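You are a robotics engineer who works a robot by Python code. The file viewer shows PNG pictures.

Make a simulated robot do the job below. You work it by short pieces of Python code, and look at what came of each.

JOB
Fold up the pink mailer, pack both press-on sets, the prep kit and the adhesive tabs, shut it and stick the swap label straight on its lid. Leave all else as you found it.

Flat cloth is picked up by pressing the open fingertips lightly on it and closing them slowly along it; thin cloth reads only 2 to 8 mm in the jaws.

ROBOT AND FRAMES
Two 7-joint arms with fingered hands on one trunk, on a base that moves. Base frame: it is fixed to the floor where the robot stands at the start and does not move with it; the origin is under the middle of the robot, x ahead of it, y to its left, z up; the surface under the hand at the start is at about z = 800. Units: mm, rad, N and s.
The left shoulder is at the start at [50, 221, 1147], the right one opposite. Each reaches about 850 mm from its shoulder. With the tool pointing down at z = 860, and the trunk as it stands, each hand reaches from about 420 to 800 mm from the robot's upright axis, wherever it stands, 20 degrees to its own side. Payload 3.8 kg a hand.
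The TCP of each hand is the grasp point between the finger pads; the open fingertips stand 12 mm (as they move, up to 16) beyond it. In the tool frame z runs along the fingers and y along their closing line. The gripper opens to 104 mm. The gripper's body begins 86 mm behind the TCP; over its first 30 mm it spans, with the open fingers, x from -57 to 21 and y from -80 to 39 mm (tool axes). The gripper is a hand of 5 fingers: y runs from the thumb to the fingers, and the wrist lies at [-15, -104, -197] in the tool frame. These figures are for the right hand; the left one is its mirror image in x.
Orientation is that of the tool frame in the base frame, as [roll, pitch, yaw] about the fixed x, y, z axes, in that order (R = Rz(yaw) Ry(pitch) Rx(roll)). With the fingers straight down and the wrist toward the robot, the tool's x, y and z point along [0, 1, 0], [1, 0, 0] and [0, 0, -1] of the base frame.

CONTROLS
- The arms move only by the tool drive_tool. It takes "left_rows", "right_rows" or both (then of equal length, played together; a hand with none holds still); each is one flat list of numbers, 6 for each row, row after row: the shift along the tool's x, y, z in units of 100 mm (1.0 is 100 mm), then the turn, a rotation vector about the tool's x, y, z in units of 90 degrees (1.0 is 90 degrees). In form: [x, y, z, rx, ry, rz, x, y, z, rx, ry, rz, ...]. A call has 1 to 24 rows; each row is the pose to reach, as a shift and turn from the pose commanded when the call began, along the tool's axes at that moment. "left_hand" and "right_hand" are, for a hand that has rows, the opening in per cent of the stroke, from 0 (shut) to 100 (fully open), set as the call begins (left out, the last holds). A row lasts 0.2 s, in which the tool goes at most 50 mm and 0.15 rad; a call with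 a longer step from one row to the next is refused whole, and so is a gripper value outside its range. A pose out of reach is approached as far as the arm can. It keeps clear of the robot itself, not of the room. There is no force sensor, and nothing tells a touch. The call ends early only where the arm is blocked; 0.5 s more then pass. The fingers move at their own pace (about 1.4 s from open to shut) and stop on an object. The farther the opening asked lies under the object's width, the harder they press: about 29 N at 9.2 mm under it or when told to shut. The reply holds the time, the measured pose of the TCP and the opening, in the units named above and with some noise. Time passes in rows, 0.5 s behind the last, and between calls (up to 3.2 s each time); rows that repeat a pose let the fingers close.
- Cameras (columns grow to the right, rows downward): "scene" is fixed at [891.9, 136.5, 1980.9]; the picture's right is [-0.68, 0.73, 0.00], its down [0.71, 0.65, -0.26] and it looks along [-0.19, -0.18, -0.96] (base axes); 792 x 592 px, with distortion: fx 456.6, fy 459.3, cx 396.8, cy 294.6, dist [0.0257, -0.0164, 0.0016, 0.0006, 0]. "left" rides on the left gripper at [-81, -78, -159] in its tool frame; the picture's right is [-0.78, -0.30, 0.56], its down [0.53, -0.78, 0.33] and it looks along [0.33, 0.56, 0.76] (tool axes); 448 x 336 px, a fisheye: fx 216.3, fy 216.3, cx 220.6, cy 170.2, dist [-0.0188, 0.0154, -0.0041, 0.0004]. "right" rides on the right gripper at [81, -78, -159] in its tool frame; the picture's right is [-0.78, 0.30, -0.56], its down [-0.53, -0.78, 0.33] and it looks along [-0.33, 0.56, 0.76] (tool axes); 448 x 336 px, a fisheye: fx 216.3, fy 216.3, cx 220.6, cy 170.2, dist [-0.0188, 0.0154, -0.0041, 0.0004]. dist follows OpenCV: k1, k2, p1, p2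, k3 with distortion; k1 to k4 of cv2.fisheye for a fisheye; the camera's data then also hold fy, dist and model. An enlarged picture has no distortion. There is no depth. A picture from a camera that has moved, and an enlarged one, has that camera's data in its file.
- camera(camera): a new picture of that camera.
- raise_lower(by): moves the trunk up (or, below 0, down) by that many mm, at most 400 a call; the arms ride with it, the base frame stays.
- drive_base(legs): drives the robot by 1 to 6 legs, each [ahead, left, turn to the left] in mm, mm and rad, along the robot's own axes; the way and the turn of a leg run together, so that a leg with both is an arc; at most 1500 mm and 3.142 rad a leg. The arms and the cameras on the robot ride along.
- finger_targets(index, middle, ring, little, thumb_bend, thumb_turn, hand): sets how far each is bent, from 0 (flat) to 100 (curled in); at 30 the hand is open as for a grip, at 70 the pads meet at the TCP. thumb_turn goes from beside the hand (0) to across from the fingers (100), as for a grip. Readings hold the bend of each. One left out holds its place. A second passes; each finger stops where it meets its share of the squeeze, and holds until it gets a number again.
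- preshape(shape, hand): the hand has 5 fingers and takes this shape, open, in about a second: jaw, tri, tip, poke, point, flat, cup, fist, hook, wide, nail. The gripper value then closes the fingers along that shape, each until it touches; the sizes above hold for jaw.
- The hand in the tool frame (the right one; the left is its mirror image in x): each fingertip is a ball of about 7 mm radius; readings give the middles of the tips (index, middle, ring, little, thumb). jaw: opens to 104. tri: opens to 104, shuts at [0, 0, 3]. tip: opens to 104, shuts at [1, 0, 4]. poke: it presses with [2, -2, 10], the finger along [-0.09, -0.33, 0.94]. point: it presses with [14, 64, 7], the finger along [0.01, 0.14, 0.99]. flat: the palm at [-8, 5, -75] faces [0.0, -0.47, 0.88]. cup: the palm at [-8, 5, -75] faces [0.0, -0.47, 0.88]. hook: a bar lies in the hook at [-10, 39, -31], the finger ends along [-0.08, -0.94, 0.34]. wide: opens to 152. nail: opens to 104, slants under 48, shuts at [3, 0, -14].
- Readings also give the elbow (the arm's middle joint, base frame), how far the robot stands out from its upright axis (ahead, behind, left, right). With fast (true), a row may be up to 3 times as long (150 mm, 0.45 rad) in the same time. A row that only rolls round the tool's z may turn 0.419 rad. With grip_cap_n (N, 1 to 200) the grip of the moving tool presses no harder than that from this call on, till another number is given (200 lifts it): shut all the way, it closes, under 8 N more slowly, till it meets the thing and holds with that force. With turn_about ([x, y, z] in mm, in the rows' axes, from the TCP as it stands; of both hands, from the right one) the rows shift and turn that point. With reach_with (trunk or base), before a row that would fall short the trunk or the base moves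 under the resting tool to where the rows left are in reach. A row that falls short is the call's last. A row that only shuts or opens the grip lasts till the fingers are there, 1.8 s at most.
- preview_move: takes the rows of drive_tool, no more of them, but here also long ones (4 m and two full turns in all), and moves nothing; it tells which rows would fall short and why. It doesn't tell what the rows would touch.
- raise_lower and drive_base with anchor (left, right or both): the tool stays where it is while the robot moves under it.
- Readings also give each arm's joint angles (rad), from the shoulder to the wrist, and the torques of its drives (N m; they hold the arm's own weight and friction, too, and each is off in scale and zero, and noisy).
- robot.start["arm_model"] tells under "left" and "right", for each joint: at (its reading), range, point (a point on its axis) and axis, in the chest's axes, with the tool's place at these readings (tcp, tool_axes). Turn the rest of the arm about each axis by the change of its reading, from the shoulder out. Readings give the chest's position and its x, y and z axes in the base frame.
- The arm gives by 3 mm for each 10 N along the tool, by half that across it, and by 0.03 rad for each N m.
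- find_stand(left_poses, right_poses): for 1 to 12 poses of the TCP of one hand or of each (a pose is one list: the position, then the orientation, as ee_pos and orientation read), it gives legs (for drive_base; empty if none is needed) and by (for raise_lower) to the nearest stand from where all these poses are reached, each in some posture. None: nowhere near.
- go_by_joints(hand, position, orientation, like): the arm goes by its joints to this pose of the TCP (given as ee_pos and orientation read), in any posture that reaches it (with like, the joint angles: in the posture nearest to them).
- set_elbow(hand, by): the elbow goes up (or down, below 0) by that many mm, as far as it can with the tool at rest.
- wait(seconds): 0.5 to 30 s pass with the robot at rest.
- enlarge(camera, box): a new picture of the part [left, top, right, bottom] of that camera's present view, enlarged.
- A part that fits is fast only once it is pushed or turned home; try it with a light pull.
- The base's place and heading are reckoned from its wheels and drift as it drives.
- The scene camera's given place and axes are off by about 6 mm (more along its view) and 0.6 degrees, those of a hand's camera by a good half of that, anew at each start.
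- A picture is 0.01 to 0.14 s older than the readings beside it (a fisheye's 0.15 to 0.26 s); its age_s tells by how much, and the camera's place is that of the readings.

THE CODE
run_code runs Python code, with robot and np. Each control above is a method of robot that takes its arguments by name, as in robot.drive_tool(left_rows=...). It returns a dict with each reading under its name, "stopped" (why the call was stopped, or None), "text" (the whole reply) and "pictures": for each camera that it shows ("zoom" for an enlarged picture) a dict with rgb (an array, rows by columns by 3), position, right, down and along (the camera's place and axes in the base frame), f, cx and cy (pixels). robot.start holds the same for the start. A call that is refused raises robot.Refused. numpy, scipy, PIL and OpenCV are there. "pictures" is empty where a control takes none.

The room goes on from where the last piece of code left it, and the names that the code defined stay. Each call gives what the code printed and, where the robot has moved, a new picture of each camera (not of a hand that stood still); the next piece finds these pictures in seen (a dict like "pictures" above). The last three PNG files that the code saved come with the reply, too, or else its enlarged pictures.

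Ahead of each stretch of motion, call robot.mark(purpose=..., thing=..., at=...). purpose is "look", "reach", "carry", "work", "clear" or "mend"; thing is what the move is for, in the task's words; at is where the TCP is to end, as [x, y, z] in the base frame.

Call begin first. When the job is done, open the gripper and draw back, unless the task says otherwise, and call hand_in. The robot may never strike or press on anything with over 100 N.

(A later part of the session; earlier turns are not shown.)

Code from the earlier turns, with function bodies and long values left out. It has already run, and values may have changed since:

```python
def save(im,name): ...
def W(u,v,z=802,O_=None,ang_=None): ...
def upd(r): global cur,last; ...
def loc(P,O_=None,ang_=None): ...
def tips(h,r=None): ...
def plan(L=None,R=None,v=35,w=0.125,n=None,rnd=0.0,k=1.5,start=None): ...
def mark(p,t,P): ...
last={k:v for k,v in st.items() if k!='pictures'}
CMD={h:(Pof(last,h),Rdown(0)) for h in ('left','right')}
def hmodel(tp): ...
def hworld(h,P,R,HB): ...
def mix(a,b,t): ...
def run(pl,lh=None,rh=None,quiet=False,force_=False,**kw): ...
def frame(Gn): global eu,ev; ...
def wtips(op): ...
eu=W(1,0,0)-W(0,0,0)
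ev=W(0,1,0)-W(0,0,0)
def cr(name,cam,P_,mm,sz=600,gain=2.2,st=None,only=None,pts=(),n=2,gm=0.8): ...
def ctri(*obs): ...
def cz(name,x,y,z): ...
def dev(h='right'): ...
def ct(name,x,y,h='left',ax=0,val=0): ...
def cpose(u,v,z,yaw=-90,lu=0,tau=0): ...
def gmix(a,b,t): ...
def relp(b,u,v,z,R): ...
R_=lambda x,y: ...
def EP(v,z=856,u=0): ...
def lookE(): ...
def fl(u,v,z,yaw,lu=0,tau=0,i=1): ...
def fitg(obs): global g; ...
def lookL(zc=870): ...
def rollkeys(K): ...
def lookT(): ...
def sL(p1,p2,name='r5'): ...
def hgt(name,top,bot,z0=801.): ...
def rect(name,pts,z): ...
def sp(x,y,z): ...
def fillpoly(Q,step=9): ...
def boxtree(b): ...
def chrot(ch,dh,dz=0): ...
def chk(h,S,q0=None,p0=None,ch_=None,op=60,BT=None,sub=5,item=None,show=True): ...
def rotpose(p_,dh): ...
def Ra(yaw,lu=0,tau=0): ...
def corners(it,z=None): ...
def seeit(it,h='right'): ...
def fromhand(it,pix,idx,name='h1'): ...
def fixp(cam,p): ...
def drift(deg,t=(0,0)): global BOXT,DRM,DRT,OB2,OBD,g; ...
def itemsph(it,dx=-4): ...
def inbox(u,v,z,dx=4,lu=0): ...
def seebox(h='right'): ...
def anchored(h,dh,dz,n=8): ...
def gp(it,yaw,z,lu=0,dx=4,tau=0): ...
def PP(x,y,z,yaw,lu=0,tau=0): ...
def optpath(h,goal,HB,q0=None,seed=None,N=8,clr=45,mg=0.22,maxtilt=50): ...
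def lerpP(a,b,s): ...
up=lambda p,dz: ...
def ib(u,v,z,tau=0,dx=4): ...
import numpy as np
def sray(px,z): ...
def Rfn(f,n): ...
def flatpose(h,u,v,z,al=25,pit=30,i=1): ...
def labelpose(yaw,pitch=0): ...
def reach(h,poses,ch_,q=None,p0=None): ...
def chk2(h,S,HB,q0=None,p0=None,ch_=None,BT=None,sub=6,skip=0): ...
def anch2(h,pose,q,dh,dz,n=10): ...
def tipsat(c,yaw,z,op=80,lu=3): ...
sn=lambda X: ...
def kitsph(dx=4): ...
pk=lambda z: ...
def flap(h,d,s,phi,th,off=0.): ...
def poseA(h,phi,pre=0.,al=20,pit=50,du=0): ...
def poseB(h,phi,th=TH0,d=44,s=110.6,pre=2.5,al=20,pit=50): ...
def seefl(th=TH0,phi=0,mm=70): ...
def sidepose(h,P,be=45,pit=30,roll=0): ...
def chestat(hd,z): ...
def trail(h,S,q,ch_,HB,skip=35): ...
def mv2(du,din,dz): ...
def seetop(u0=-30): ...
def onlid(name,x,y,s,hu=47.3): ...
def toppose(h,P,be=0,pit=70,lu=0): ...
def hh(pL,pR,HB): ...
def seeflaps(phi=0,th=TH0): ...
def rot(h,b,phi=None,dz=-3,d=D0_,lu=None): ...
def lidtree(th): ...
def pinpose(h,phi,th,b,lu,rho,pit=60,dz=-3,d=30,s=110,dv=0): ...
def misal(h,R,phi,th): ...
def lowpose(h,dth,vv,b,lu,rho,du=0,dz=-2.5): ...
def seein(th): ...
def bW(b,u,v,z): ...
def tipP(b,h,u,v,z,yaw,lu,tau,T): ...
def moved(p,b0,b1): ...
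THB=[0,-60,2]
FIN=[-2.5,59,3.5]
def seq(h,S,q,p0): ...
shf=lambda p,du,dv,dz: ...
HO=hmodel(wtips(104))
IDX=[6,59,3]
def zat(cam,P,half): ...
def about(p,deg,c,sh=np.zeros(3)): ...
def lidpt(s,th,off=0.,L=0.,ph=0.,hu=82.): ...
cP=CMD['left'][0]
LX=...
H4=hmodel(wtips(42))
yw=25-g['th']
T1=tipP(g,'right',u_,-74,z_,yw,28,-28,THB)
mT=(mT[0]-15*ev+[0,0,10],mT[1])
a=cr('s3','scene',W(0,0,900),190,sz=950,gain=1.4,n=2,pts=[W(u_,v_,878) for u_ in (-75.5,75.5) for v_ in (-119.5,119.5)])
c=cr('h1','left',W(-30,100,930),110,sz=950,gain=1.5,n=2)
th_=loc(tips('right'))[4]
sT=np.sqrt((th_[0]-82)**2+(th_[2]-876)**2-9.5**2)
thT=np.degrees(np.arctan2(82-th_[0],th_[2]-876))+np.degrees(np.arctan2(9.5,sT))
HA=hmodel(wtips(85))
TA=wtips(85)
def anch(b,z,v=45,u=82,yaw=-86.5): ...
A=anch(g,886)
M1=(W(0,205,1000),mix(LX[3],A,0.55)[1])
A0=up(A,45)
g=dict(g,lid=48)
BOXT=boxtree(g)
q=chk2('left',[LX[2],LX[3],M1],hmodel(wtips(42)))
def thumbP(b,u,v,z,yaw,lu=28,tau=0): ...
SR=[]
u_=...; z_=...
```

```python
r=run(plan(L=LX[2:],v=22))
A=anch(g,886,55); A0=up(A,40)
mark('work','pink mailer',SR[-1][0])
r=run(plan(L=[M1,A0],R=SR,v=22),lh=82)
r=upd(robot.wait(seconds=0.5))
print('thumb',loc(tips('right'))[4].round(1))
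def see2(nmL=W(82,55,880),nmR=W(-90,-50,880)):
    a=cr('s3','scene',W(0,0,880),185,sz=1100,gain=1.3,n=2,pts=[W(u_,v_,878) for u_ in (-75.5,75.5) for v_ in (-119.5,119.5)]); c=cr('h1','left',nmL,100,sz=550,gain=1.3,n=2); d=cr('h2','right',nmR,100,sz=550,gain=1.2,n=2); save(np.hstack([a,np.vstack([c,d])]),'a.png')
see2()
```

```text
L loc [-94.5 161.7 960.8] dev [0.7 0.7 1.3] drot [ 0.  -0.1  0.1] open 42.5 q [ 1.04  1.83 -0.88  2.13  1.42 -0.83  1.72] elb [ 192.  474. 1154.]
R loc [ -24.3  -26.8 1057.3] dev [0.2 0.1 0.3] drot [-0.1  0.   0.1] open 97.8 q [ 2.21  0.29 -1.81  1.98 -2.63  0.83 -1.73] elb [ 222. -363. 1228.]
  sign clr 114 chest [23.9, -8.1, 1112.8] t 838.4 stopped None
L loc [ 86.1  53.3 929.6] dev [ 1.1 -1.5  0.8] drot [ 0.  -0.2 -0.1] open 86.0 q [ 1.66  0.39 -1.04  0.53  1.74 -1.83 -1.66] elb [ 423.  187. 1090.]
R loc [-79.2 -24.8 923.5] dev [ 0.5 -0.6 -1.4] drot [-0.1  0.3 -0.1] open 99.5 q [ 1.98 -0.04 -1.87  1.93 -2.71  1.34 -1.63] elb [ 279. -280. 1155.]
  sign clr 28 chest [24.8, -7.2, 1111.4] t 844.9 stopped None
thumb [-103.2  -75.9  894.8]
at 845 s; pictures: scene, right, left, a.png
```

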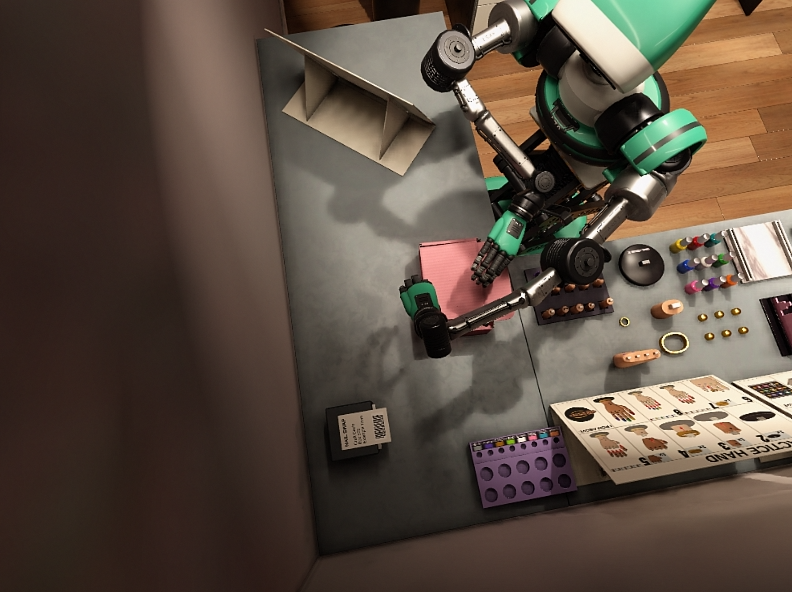

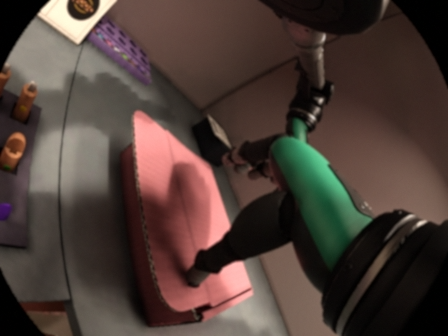

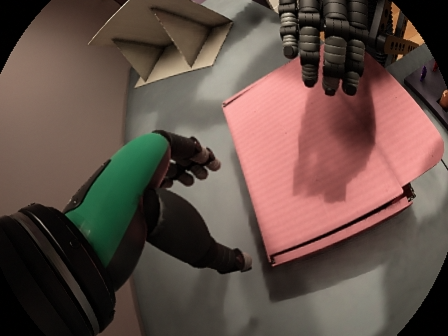

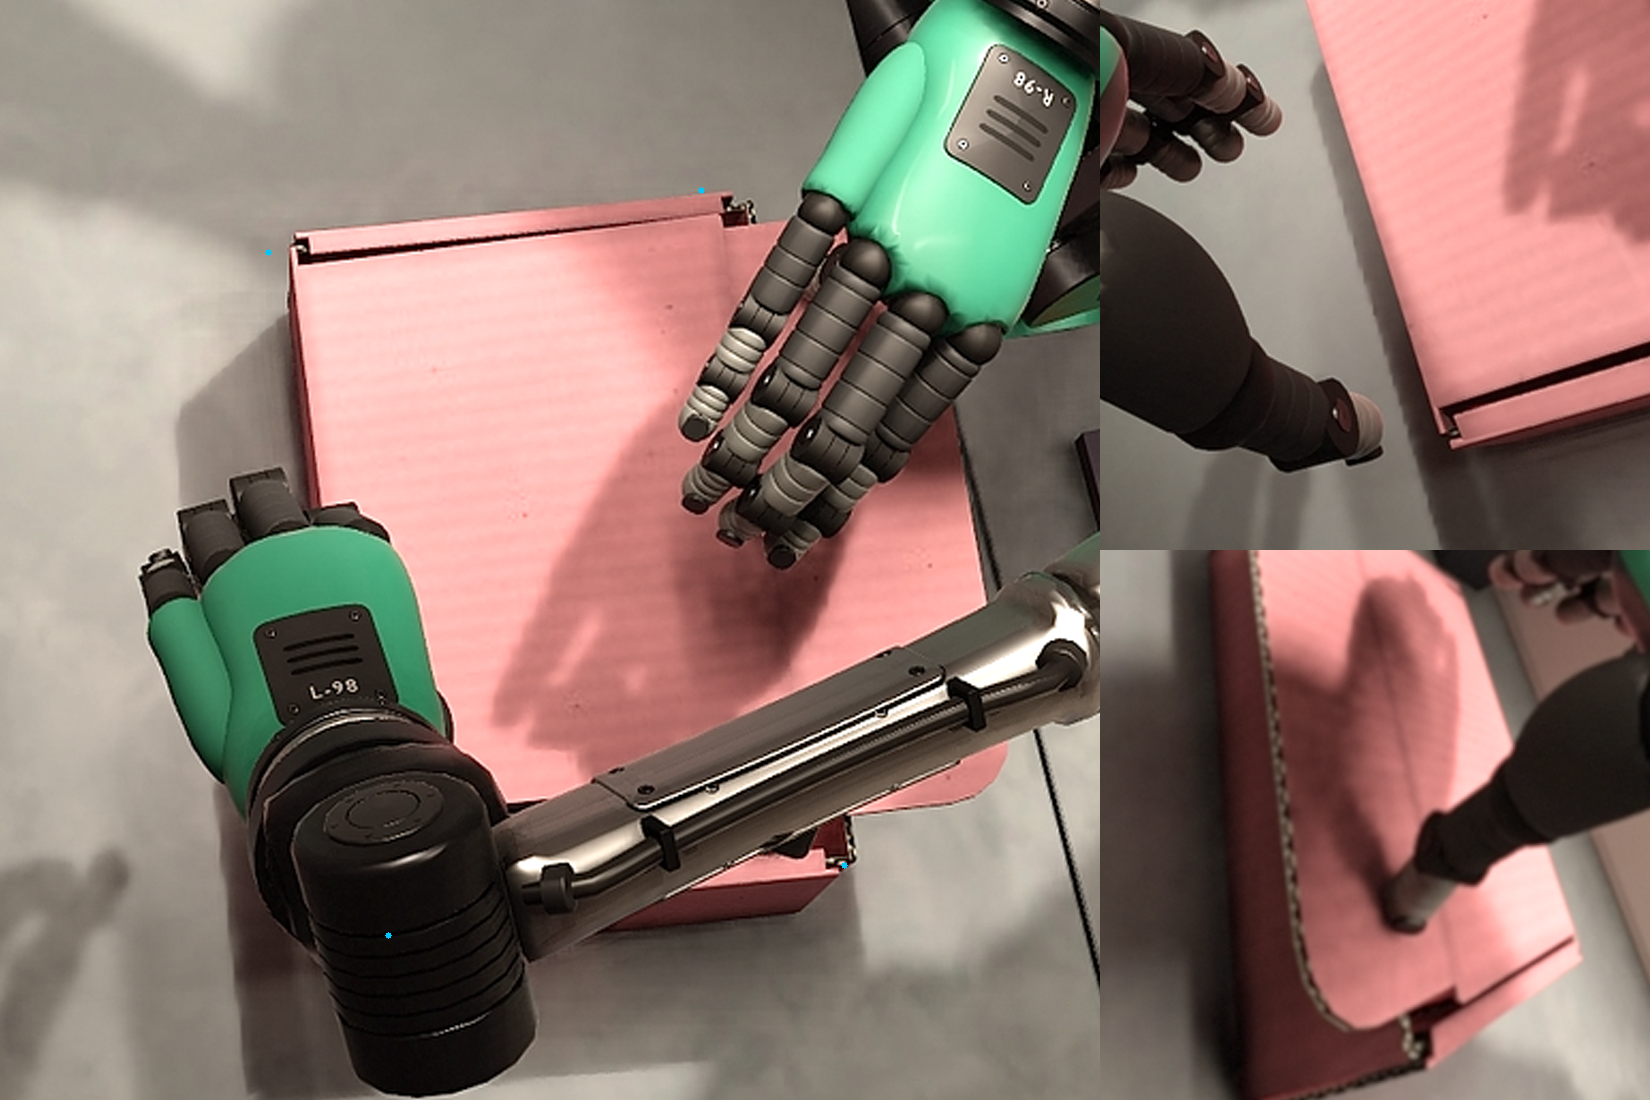

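```python
fitg([((75.5,-119.5),cz('s3',294,234,878)),((-75.5,-119.5),cz('s3',731,192,878)),((82,-116),cz('s3',289,248,877)),((-75.5,119.5),cz('s3',840,868,878)),((-74.5,119),cz('s3',802,912,802))]); frame(g); print(g['x'],g['y'],g['th'])
print('left cam: B top L',loc(cz('h1',353,447,877)).round(1),'hinge',loc(cz('h1',345,408,877.5)).round(1),loc(cz('h1',208,0,877.5)).round(1))
TLm=np.array(last['left_fingertips'])*[-1,1,1]; print(TLm)
def anch(b,z,v=55,u=80,yaw=-86.5): return tipP(b,'left',u,v,z,yaw,0,0,TLm[[0,4]].mean(0))
A=anch(g,883)
mark('work','pink mailer',A[0])
r=run(plan(L=[up(A,15),up(A,-1.5)],v=14))
print(loc(tips('left')).round(1),last['left_bend'])
see2()
```

```text
dth -2.67 moved [-5.6 -1.7] res [1.5 1.1 2.9 1.9 1.4]
557.0060668352777 27.50663418839421 -41.339712904543624
left cam: B top L [ 77.9 118.4 877. ] hinge [ 76.3 107.5 877.5] [ 78.4 -69.7 877.5]
[[  5.6  50.4   3.4]
 [-11.   49.1   3.9]
 [-28.2  49.9   0.8]
 [-43.5  50.7 -16.3]
 [  0.9 -49.2   3.1]]
L loc [ 84.7  56.9 886.5] dev [1.5 1.1 1.8] drot [-0.   0.  -0.1] open 86.0 q [ 1.58  0.41 -1.03  0.57  1.73 -1.8  -1.72] elb [ 422.  192. 1069.]
R loc [-72.6 -26.5 923.6] dev [ 0.4 -0.5 -1.3] drot [0.  0.3 0.2] open 99.5 q [ 1.98 -0.04 -1.87  1.93 -2.71  1.34 -1.62] elb [ 279. -280. 1155.]
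  sign clr 29 chest [24.8, -7.2, 1111.5] t 846.6 stopped None
[[ 82.1   6.3 883.1]
 [ 98.6   8.6 882.6]
 [115.8   8.8 885.7]
 [131.1   8.9 902.8]
 [ 80.9 106.  883.4]] [37.0, 37.0, 37.0, 38.0, 37.0, 98.0]
at 847 s; pictures: scene, left, a.png
```

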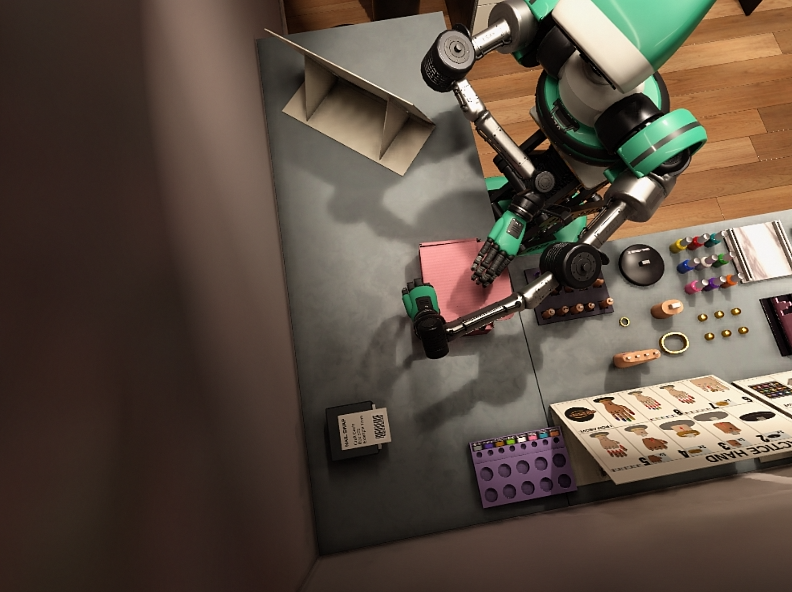

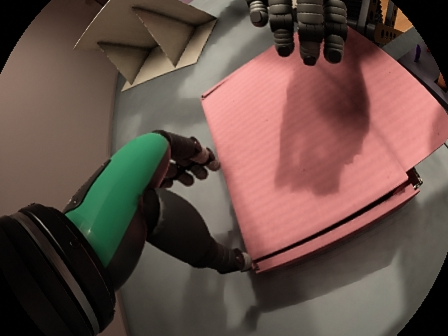

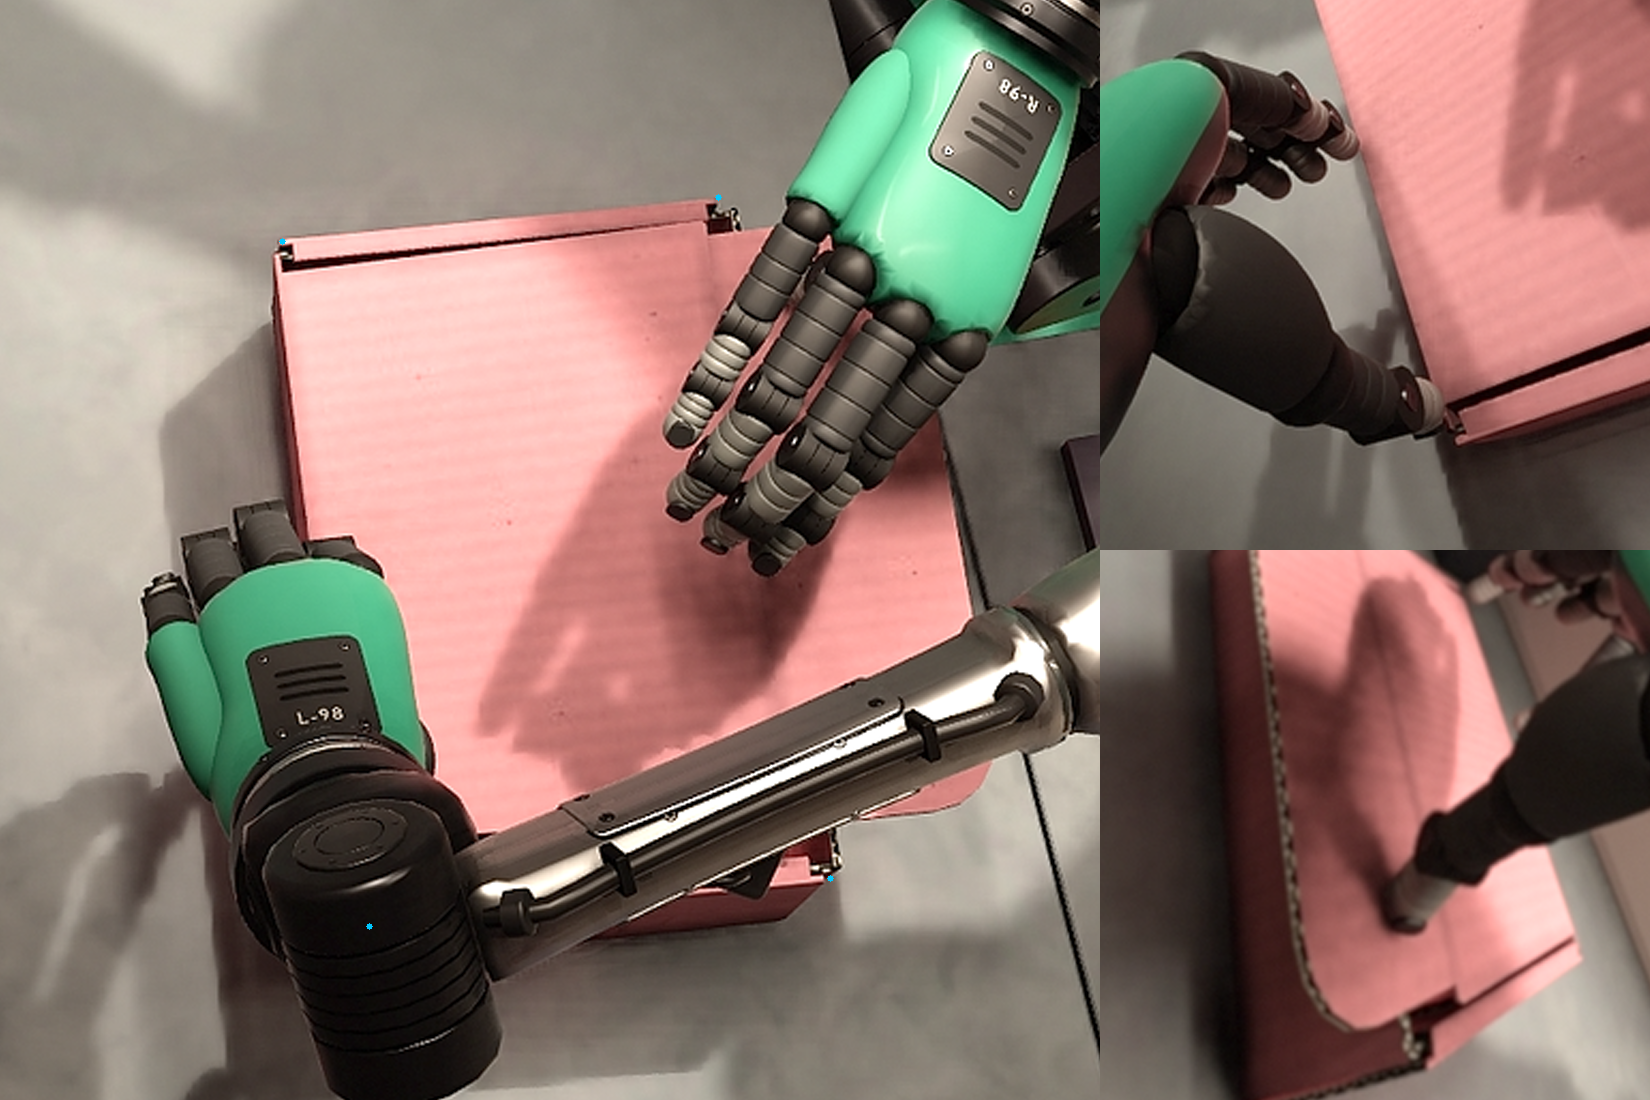

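```python
import datetime, inspect
print(g)
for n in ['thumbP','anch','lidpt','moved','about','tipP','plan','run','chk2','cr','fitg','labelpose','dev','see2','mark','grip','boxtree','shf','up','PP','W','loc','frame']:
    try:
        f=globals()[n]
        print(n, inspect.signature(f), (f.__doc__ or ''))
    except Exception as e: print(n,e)
r=robot.camera(camera='scene')
print(r['text'][:1500])
from PIL import Image
Image.fromarray(r['pictures']['scene']['rgb']).resize((1584,1184)).save('s.png')
```

```text
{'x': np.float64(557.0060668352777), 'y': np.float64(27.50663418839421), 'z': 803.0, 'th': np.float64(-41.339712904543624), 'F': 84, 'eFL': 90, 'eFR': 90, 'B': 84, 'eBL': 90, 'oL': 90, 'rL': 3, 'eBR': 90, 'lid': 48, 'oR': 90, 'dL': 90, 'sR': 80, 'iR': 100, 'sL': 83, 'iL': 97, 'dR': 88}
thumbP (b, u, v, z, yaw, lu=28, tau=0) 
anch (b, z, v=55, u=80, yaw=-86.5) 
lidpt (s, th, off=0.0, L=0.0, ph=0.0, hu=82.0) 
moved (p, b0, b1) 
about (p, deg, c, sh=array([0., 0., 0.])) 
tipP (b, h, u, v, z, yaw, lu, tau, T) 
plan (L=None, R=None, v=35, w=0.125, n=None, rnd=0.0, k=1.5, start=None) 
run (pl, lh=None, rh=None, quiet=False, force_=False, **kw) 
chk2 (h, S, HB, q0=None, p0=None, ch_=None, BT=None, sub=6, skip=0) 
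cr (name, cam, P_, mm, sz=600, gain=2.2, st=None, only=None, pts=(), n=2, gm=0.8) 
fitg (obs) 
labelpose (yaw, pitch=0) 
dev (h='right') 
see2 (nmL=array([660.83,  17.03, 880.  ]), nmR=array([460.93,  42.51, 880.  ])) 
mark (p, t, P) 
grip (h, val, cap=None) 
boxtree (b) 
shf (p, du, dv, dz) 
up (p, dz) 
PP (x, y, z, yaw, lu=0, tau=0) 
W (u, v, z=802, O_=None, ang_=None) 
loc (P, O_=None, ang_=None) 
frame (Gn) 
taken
at 847 s; pictures: s.png
```

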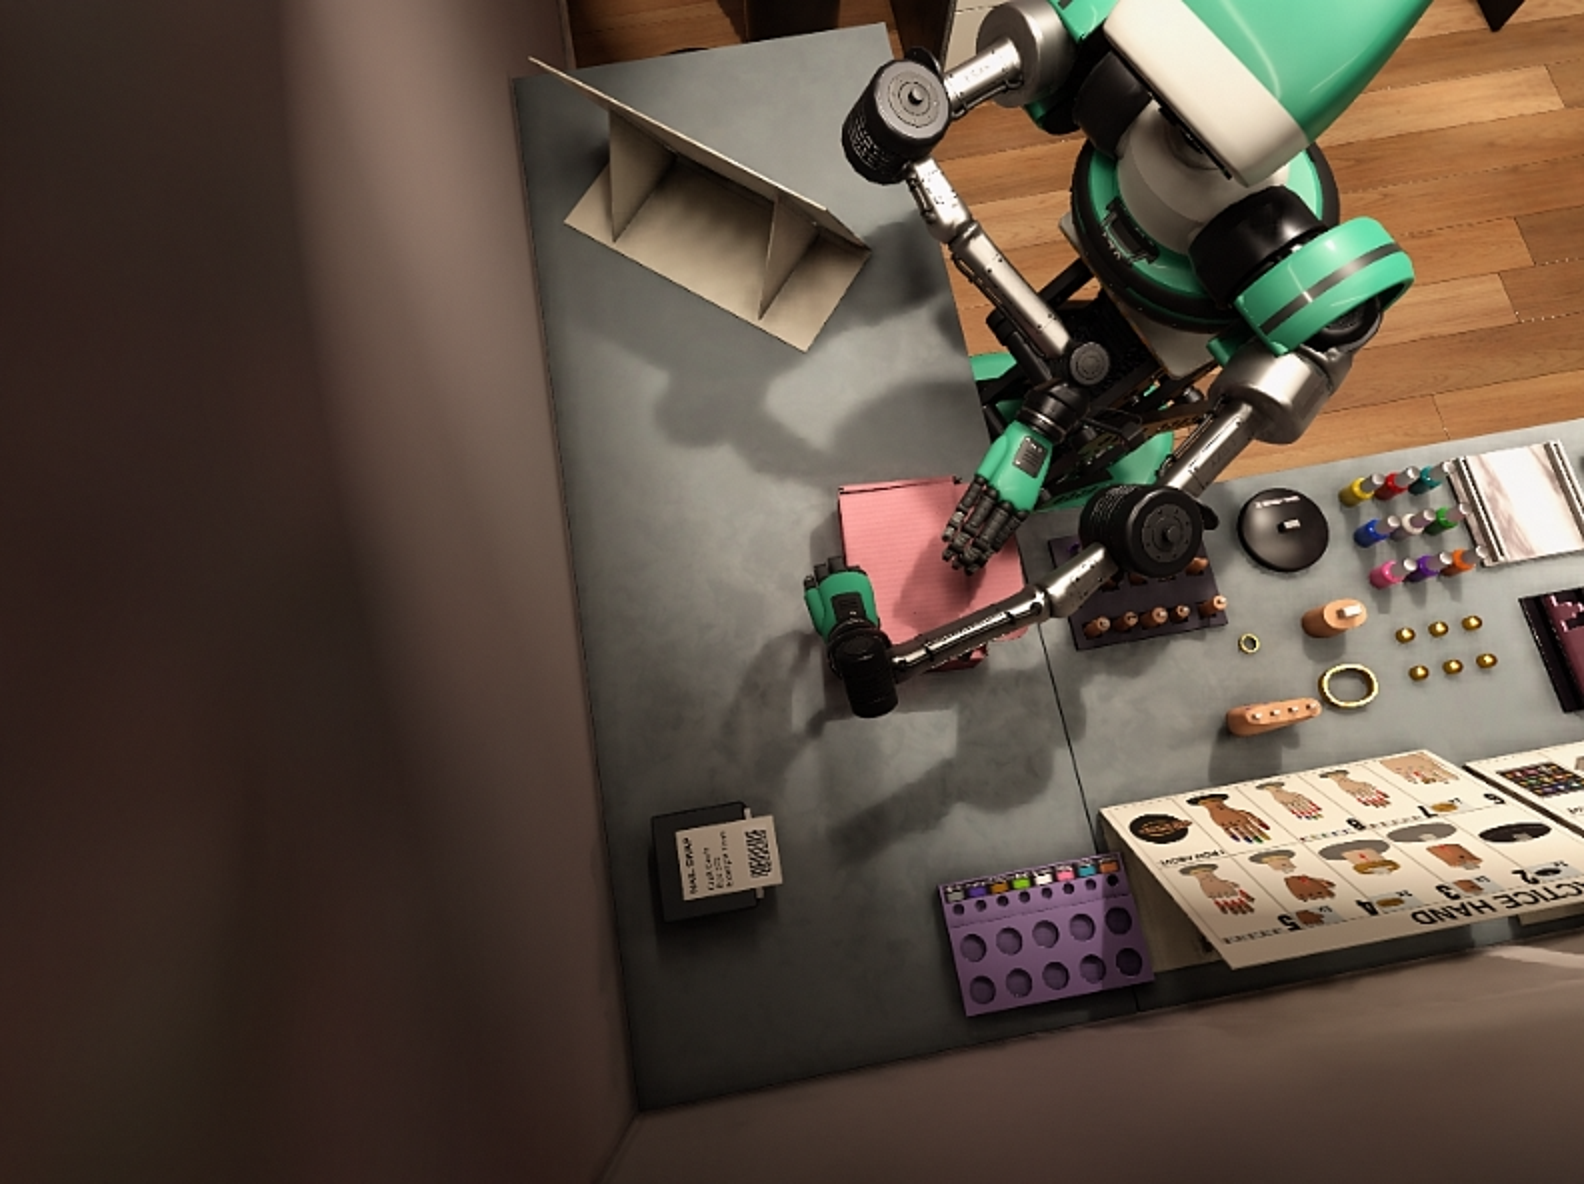

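```python
print(CMD)
for h in ['left','right']:
    print(h, dev(h))
    print(np.round([loc(t) for t in tips(h)],0) if callable(tips) else tips)
print(last['text'][:2500])
a=robot.camera(camera='left')['pictures']['left']['rgb'];b=robot.camera(camera='right')['pictures']['right']['rgb']
im=np.hstack([a,b]).astype(float)
im=(255*np.clip(im/255*1.6,0,1)**0.8).astype(np.uint8)
Image.fromarray(im).resize((1792,672),Image.LANCZOS).save('h.png')
print(THB,IDX,FIN)
```

```text
{'left': (array([656.33,  14.44, 884.75]), array([[ 0.79, -0.61, -0.  ],
       [-0.61, -0.79,  0.  ],
       [-0.  , -0.  , -1.  ]])), 'right': (array([485.06,  56.15, 924.85]), array([[-0.26,  0.79,  0.55],
       [ 0.91,  0.39, -0.13],
       [-0.32,  0.47, -0.82]]))}
left [1.5 1.1 1.8]
[[ 82.   6. 883.]
 [ 99.   9. 883.]
 [116.   9. 886.]
 [131.   9. 903.]
 [ 81. 106. 883.]]
right [ 0.4 -0.5 -1.3]
[[-56.  26. 947.]
 [-42.  18. 951.]
 [-31.   8. 960.]
 [-28.  -7. 980.]
 [-94. -79. 895.]]
clock: 846.6
left_ee_pos: [658.2, 14.3, 886.5]
left_orientation: [3.141, 0.0, -0.662]
left_opening: 86.0
left_shape: jaw
left_bend: [37.0, 37.0, 37.0, 38.0, 37.0, 98.0]
left_fingertips: [[-5.6, 50.4, 3.4], [11.0, 49.1, 3.9], [28.2, 49.9, 0.8], [43.5, 50.7, -16.3], [-0.9, -49.2, 3.1]]
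left_joint angles: [1.576, 0.405, -1.031, 0.571, 1.728, -1.798, -1.721]
left_joint torques: [11.76, 1.24, 5.2, 2.14, 0.82, -0.23, -0.08]
left_elbow: [421.7, 191.8, 1069.3]
right_ee_pos: [485.0, 55.5, 923.6]
right_orientation: [2.629, 0.326, 1.855]
right_opening: 99.5
right_shape: jaw
right_bend: [31.0, 30.0, 30.0, 30.0, 14.0, 97.0]
right_fingertips: [[6.2, 59.5, 2.4], [-10.5, 59.0, 4.1], [-27.1, 59.3, 0.2], [-43.4, 57.0, -19.3], [-0.2, -63.4, -0.7]]
right_joint angles: [1.979, -0.037, -1.873, 1.929, -2.705, 1.339, -1.625]
right_joint torques: [11.15, 0.54, 6.73, -0.42, -0.97, 0.31, 0.13]
right_elbow: [278.7, -280.1, 1155.0]
left joints allow a turn about the tool's z of: [0.0, -4.189]
trunk travel left (down, up): [-187.0, 269.0]
robot x, y, heading: [-4.2, 2.3, -0.313]
stands out: [718.0, 339.0, 380.0, 335.0]
chest position: [24.8, -7.2, 1111.5]
chest axes: [[0.9343, -0.301, -0.1911], [0.3066, 0.9518, 0.0], [0.1819, -0.0586, 0.9816]]
[0, -60, 2] [6, 59, 3] [-2.5, 59, 3.5]
at 847 s; pictures: h.png
```

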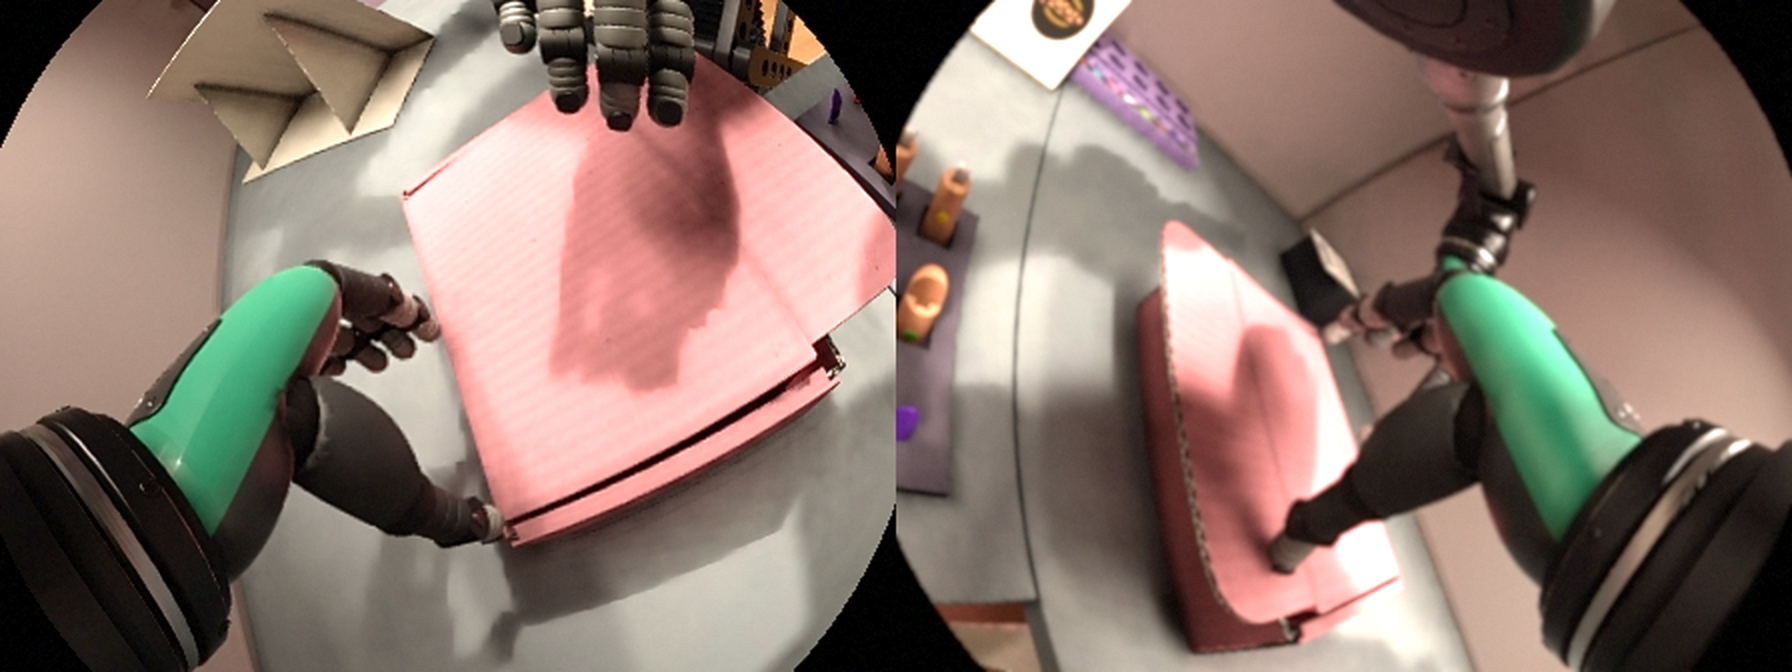

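```python
frame(g)
BOXT=boxtree(dict(g,lid=92))
pL0=shf(CMD['left'],-4,0,-4)
pR0=up(CMD['right'],-3)
for tgt in [(585,-5,-16),(575,0,-16),(590,0,-20)]:
    g1=dict(g,x=tgt[0],y=tgt[1],th=tgt[2])
    gs=[dict(g,x=g['x']+(g1['x']-g['x'])*t,y=g['y']+(g1['y']-g['y'])*t,th=g['th']+(g1['th']-g['th'])*t) for t in (0.33,0.66,1)]
    print(tgt)
    SL=[moved(pL0,g,b) for b in gs]; SR=[moved(pR0,g,b) for b in gs]
    BT=boxtree(dict(g1,lid=92))
    chk2('left',SL,HA,BT=BT)
    chk2('right',SR,HO,BT=BT)
    print('fold')
    SF=[thumbP(g1,-112,0,892,20,32,0),thumbP(g1,-110,0,860,20,32,0),thumbP(g1,-92,0,828,20,32,0),thumbP(g1,-56,0,907,20,32,0)]
    chk2('right',SR+SF,HO,BT=BT)
```

```text
(585, -5, -16)
left e0 m0.23 s267/270 b51/-7 d201 | e0 m0.31 s254/284 b51/-6 d201 | e0 m0.40 s243/277 b51/-6 d197 [ 1.46  0.59 -0.98  0.86  1.73 -1.53 -1.28] elb [ 411.  250. 1044.]
right e0 m0.06 s37/225 b68/-2 d357 | e12 m0.00 s19/177 b67/-6 d354 | e7 m0.00 s8/133 b67/-3 d351 [ 1.69  0.48 -1.7   2.03 -2.8   0.7  -2.22] elb [ 220. -416. 1081.]
fold
right e0 m0.06 s37/225 b68/-2 d357 | e12 m0.00 s19/177 b67/-6 d354 | e7 m0.00 s8/133 b67/-3 d351 | e3 m0.00 s6/153 b68/-3 d320 | e0 m0.22 s42/276 b39/-9 d313 | e0 m0.16 s32/279 b9/-11 d295 | e0 m0.18 s35/262 b23/-8 d277 [ 2.06 -0.09 -1.95  1.62 -2.56  1.21 -1.46] elb [ 276. -264. 1177.]
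(575, 0, -16)
left e0 m0.23 s262/271 b51/-5 d202 | e0 m0.31 s248/288 b51/-6 d205 | e0 m0.40 s235/288 b51/-6 d204 [ 1.43  0.64 -0.97  0.96  1.74 -1.53 -1.24] elb [ 406.  266. 1039.]
right e0 m0.06 s37/227 b67/-6 d360 | e16 m0.00 s25/181 b67/-5 d359 | e22 m0.00 s6/137 b65/-3 d359 [ 1.61  0.48 -1.63  2.06 -2.8   0.75 -2.29] elb [ 217. -416. 1062.]
fold
right e0 m0.06 s37/227 b67/-6 d360 | e16 m0.00 s25/181 b67/-5 d359 | e22 m0.00 s6/137 b65/-3 d359 | e1 m0.00 s1/158 b69/-3 d329 | e0 m0.24 s52/282 b39/-8 d322 | e0 m0.19 s41/283 b9/-11 d303 | e0 m0.21 s44/266 b23/-9 d285 [ 2.09 -0.11 -1.97  1.64 -2.54  1.23 -1.42] elb [ 275. -258. 1186.]
(590, 0, -20)
left e0 m0.22 s272/269 b50/-7 d200 | e0 m0.29 s264/279 b51/-6 d195 | e0 m0.36 s256/272 b51/-6 d190 [ 1.51  0.52 -0.99  0.7   1.72 -1.59 -1.41] elb [ 417.  227. 1054.]
right e0 m0.08 s36/232 b68/-2 d354 | e0 m0.01 s47/191 b67/-6 d349 | e1 m0.00 s10/153 b67/-2 d343 [ 1.75  0.4  -1.75  2.01 -2.85  0.79 -2.08] elb [ 234. -398. 1096.]
fold
right e0 m0.08 s36/232 b68/-2 d354 | e0 m0.01 s47/191 b67/-6 d349 | e1 m0.00 s10/153 b67/-2 d343 | e8 m0.00 s21/174 b69/-3 d311 | e0 m0.13 s22/298 b39/-9 d304 | e0 m0.08 s19/300 b9/-11 d286 | e0 m0.10 s19/281 b23/-8 d270 [ 1.89 -0.11 -1.81  1.54 -2.65  1.34 -1.59] elb [ 284. -261. 1134.]
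at 847 s; pictures: none, as the robot has not moved
```

```python
g1=dict(g,x=585.,y=-5.,th=-16.)
ts=(0.25,0.5,0.75,1)
gs=[dict(g,x=g['x']+(g1['x']-g['x'])*t,y=g['y']+(g1['y']-g['y'])*t,th=g['th']+(g1['th']-g['th'])*t) for t in ts]
pR,RR=CMD['right']
tb=pR+RR@np.array(THB); print(loc(tb))
p_=thumbP(g,-97,-77,895,17-g['th'],32,-14); print(p_[0],np.round(p_[1],2))
ub,vb,zb=loc(tb)
BT=boxtree(dict(g1,lid=92))
for ya,ta in [(8,0),(12,-7),(4,0)]:
    SR=[thumbP(b,ub,vb,zb-3,(17+(ya-17)*t)-b['th'],32,-14+(ta+14)*t) for b,t in zip(gs,ts)]
    SF=[thumbP(g1,-112,10,892,ya+16,32,ta),thumbP(g1,-110,10,860,ya+16,32,ta),thumbP(g1,-92,10,828,ya+16,32,ta),thumbP(g1,-56,10,907,ya+16,32,ta)]
    print(ya,ta);chk2('right',SR+SF,HO,BT=BT)
```

```text
[-92.02 -74.55 895.1 ]
[480.09  57.97 923.81] [[-0.26  0.8   0.55]
 [ 0.9   0.4  -0.16]
 [-0.34  0.45 -0.82]]
8 0
right e0 m0.15 s35/256 b68/2 d353 | e0 m0.15 s36/235 b68/-6 d348 | e0 m0.14 s41/215 b68/-7 d343 | e0 m0.13 s41/196 b70/-3 d341 | e0 m0.14 s25/211 b70/-3 d315 | e0 m0.13 s20/283 b38/-9 d308 | e0 m0.07 s16/286 b9/-12 d289 | e0 m0.10 s17/270 b22/-7 d271 [ 1.93 -0.07 -1.84  1.58 -2.64  1.23 -1.63] elb [ 282. -270. 1145.]
12 -7
right e0 m0.13 s36/250 b68/2 d354 | e0 m0.09 s38/223 b68/-6 d351 | e0 m0.05 s42/196 b69/-7 d347 | e0 m0.03 s31/171 b71/-3 d343 | e0 m0.04 s23/185 b70/-3 d319 | e0 m0.02 s15/257 b39/-8 d311 | e0 m0.00 s12/260 b10/-10 d292 | e0 m0.03 s20/244 b23/-8 d275 [ 2.01 -0.01 -1.93  1.66 -2.68  1.05 -1.52] elb [ 275. -287. 1166.]
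4 0
right e0 m0.15 s35/257 b68/2 d353 | e0 m0.15 s35/236 b68/-6 d348 | e0 m0.14 s39/217 b69/-7 d345 | e0 m0.12 s41/199 b71/-3 d343 | e0 m0.13 s23/214 b70/-3 d316 | e0 m0.12 s19/286 b39/-8 d309 | e0 m0.07 s16/288 b9/-11 d290 | e0 m0.09 s16/272 b23/-7 d272 [ 1.92 -0.08 -1.83  1.58 -2.65  1.28 -1.58] elb [ 283. -268. 1141.]
at 847 s; pictures: none, as the robot has not moved
```

```python
for tg,ya,ta,lu_ in [((575,0,-16),4,0,32),((575,5,-18),4,5,32),((570,5,-18),2,5,28)]:
    g1=dict(g,x=float(tg[0]),y=float(tg[1]),th=float(tg[2]))
    gs=[dict(g,x=g['x']+(g1['x']-g['x'])*t,y=g['y']+(g1['y']-g['y'])*t,th=g['th']+(g1['th']-g['th'])*t) for t in ts]
    BT=boxtree(dict(g1,lid=92))
    SR=[thumbP(b,ub,vb,zb-3,(17+(ya-17)*t)-b['th'],32+(lu_-32)*t,-14+(ta+14)*t) for b,t in zip(gs,ts)]
    yr=ya-g1['th']
    SF=[thumbP(g1,-112,10,892,yr,lu_,ta),thumbP(g1,-110,10,860,yr,lu_,ta),thumbP(g1,-92,10,828,yr,lu_,ta),thumbP(g1,-56,10,907,yr,lu_,ta)]
    print(tg,ya,ta);chk2('right',SR+SF,HO,BT=BT)
```

```text
(575, 0, -16) 4 0
right e0 m0.15 s35/258 b68/-6 d355 | e0 m0.15 s35/239 b68/-7 d352 | e0 m0.14 s38/221 b69/-5 d351 | e0 m0.13 s44/205 b71/-3 d350 | e0 m0.14 s23/219 b70/-3 d325 | e0 m0.12 s21/291 b39/-8 d318 | e0 m0.07 s17/293 b9/-11 d299 | e0 m0.09 s18/276 b23/-8 d280 [ 1.92 -0.08 -1.83  1.61 -2.65  1.31 -1.57] elb [ 283. -267. 1141.]
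(575, 5, -18) 4 5
right e0 m0.16 s34/265 b67/-6 d354 | e0 m0.19 s34/253 b67/-6 d349 | e0 m0.20 s35/243 b68/-4 d347 | e0 m0.21 s36/234 b70/-3 d346 | e0 m0.20 s28/248 b69/-3 d319 | e0 m0.18 s38/320 b38/-8 d312 | e0 m0.16 s37/321 b8/-11 d294 | e0 m0.17 s36/304 b21/-7 d275 [ 1.93 -0.18 -1.83  1.5  -2.58  1.37 -1.65] elb [ 285. -239. 1142.]
(570, 5, -18) 2 5
right e0 m0.16 s34/263 b68/-6 d354 | e0 m0.20 s34/250 b68/-7 d350 | e0 m0.23 s34/240 b69/-3 d348 | e0 m0.26 s35/231 b72/-3 d348 | e0 m0.21 s26/245 b70/-3 d320 | e0 m0.19 s36/317 b40/-8 d314 | e0 m0.18 s34/318 b8/-11 d296 | e0 m0.19 s33/302 b21/-7 d276 [ 1.92 -0.17 -1.8   1.49 -2.52  1.37 -1.66] elb [ 285. -241. 1141.]
at 847 s; pictures: none, as the robot has not moved
```

```python
g1=dict(g,x=572.,y=5.,th=-18.)
gs=[dict(g,x=g['x']+(g1['x']-g['x'])*t,y=g['y']+(g1['y']-g['y'])*t,th=g['th']+(g1['th']-g['th'])*t) for t in ts]
pL0=shf(CMD['left'],-4,0,-5)
mark('work','pink mailer: hold it at the hinge and turn it square',moved(pL0,g,g1)[0])
pl=plan(L=[shf(CMD['left'],0,0,3),shf(CMD['left'],-4,0,3),pL0],v=5)
run(pl)
print(dev('left'),dev('right'))
print(np.round([loc(t) for t in tips('left')],0))
```

```text
L loc [ 79.6  55.1 885.9] dev [ 0.4 -0.7  6.1] drot [-0.7 -0.1 -0. ] open 85.9 q [ 1.56  0.43 -1.02  0.61  1.74 -1.8  -1.71] elb [ 421.  200. 1064.]
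R loc [-72.9 -26.7 922.7] dev [ 0.  -0.7 -2.2] drot [0.  0.2 0.2] open 99.5 q [ 1.98 -0.04 -1.87  1.93 -2.71  1.34 -1.62] elb [ 279. -280. 1155.]
  sign clr 30 chest [23.1, -7.6, 1111.0] t 847.7 stopped None
[ 0.4 -0.7  6.1] [ 0.  -0.7 -2.2]
[[ 76.   5. 882.]
 [ 94.   7. 883.]
 [111.   7. 886.]
 [126.   7. 903.]
 [ 78. 106. 882.]]
at 848 s; pictures: scene, left
```

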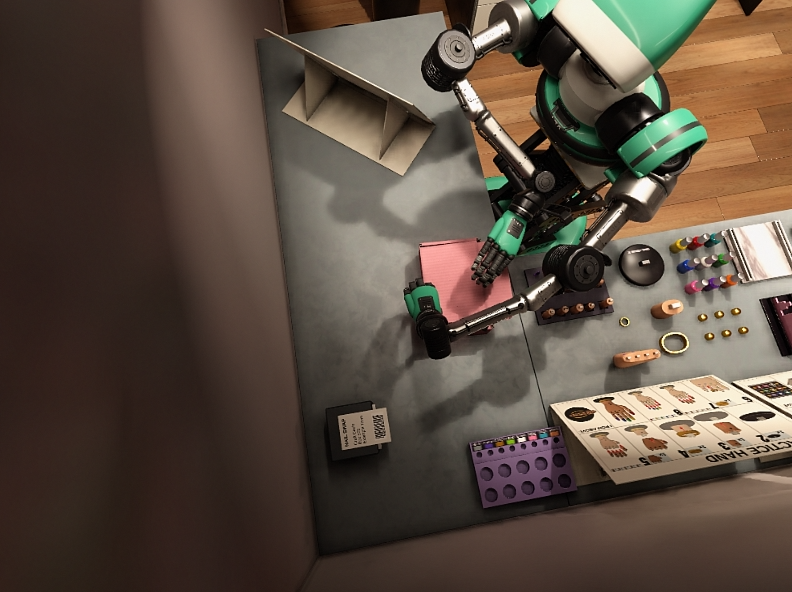

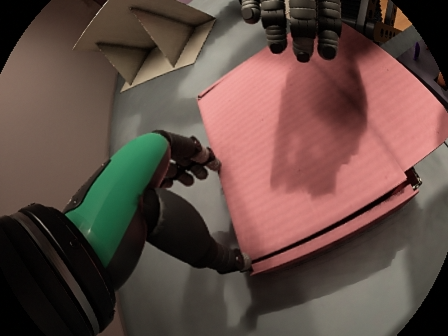

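```python
pL0=CMD['left']
SL=[moved(pL0,g,b) for b in gs]
SR=[thumbP(b,ub,vb,zb-2,(17+(3-17)*t)-b['th'],32+(30-32)*t,-14+(6+14)*t) for b,t in zip(gs,ts)]
mark('work','pink mailer: turn it square for tucking the lid',SL[-1][0])
pl=plan(L=SL,R=SR,v=14,w=0.06)
run(pl)
g.update(x=g1['x'],y=g1['y'],th=g1['th']);frame(g)
robot.wait(seconds=0.5)
print(np.round([loc(t) for t in tips('left')],0));print(np.round([loc(t) for t in tips('right')],0))
BOXT=boxtree(dict(g,lid=92))
```

```text
L loc [ 77.2  74.7 884.9] dev [ 0.4 -0.9  5.1] drot [ 0.3 -0.2 -0.2] open 85.8 q [ 1.45  0.64 -0.99  0.94  1.75 -1.55 -1.28] elb [ 407.  260. 1042.]
R loc [  6.  -73.2 920.4] dev [-1.3 -0.4 -0.5] drot [-0.   0.1  0. ] open 99.9 q [ 1.96  0.07 -1.86  1.9  -2.6   1.49 -1.55] elb [ 270. -310. 1153.]
  sign clr 32 chest [23.6, -7.9, 1110.0] t 850.0 stopped None
[[ 76.   5. 880.]
 [ 93.   6. 881.]
 [110.   7. 884.]
 [126.   7. 901.]
 [ 76. 105. 883.]]
[[  4. -26. 942.]
 [  9. -42. 945.]
 [ 12. -57. 953.]
 [  4. -71. 973.]
 [-97. -76. 895.]]
at 850 s; pictures: scene, right, left
```

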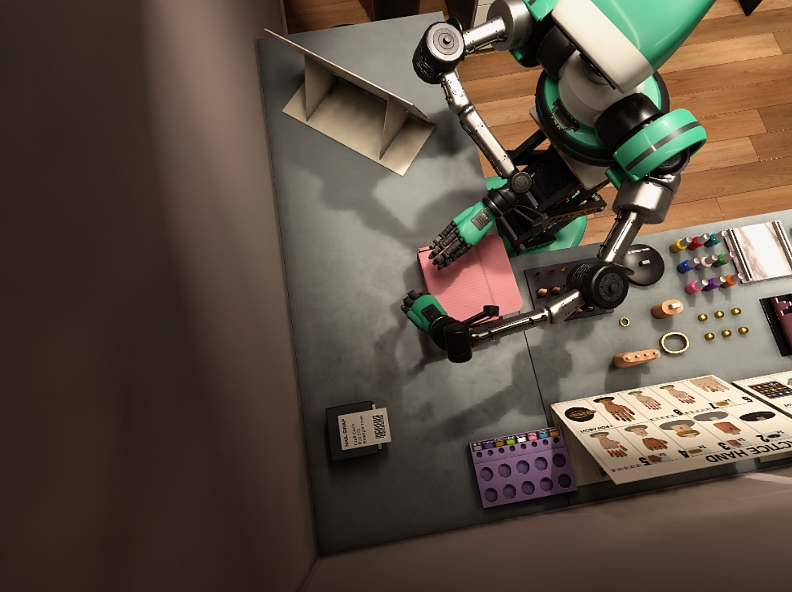

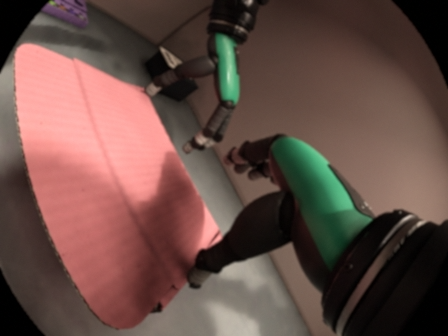

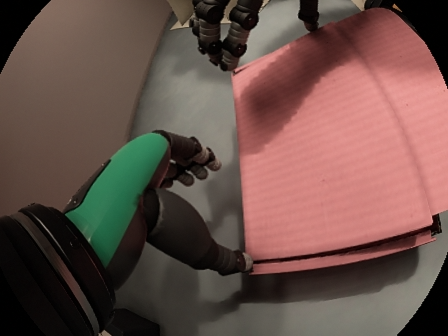

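```python
r=cr('a','scene',np.array([560,20,880.]),420,sz=900,gain=1.5)
r2=cr('b','left',W(0,60,878),330,sz=900,gain=1.6)
r3=cr('c','right',W(-40,-20,878),330,sz=900,gain=1.6)
print(type(r))
```

```text
<class 'numpy.ndarray'>
at 850 s; pictures: 9705_zoom.png, 9708_zoom.png, 9710_zoom.png
```

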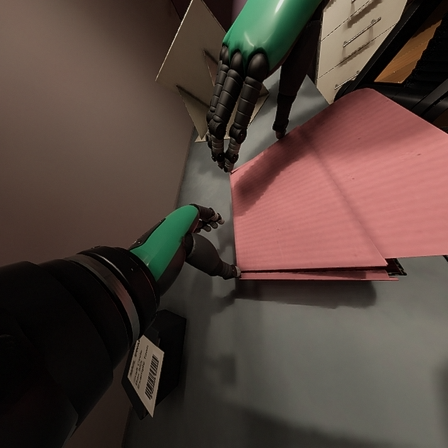

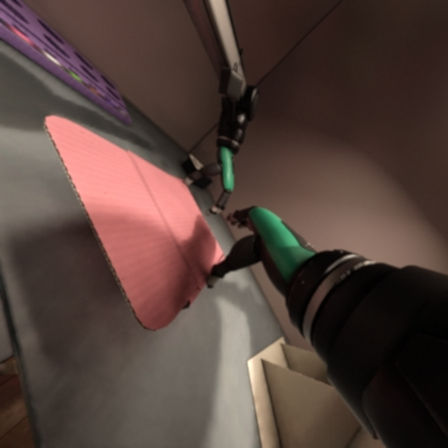

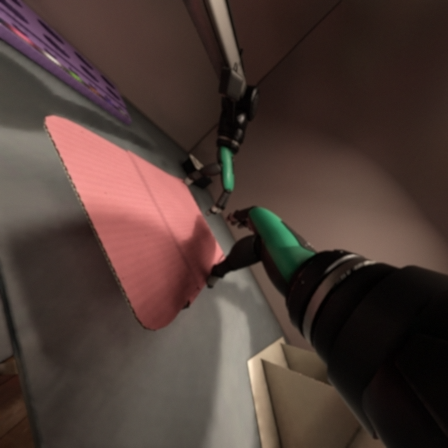

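```python
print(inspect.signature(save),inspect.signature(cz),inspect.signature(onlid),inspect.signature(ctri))
a=cr('a','scene',np.array([560,20,880.]),200,sz=900,gain=1.5)
b=cr('b','left',W(0,30,878),170,sz=900,gain=1.6)
Image.fromarray(np.hstack([a,b])).save('m.png')
```

```text
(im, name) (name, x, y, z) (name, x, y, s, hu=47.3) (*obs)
at 850 s; pictures: m.png
```

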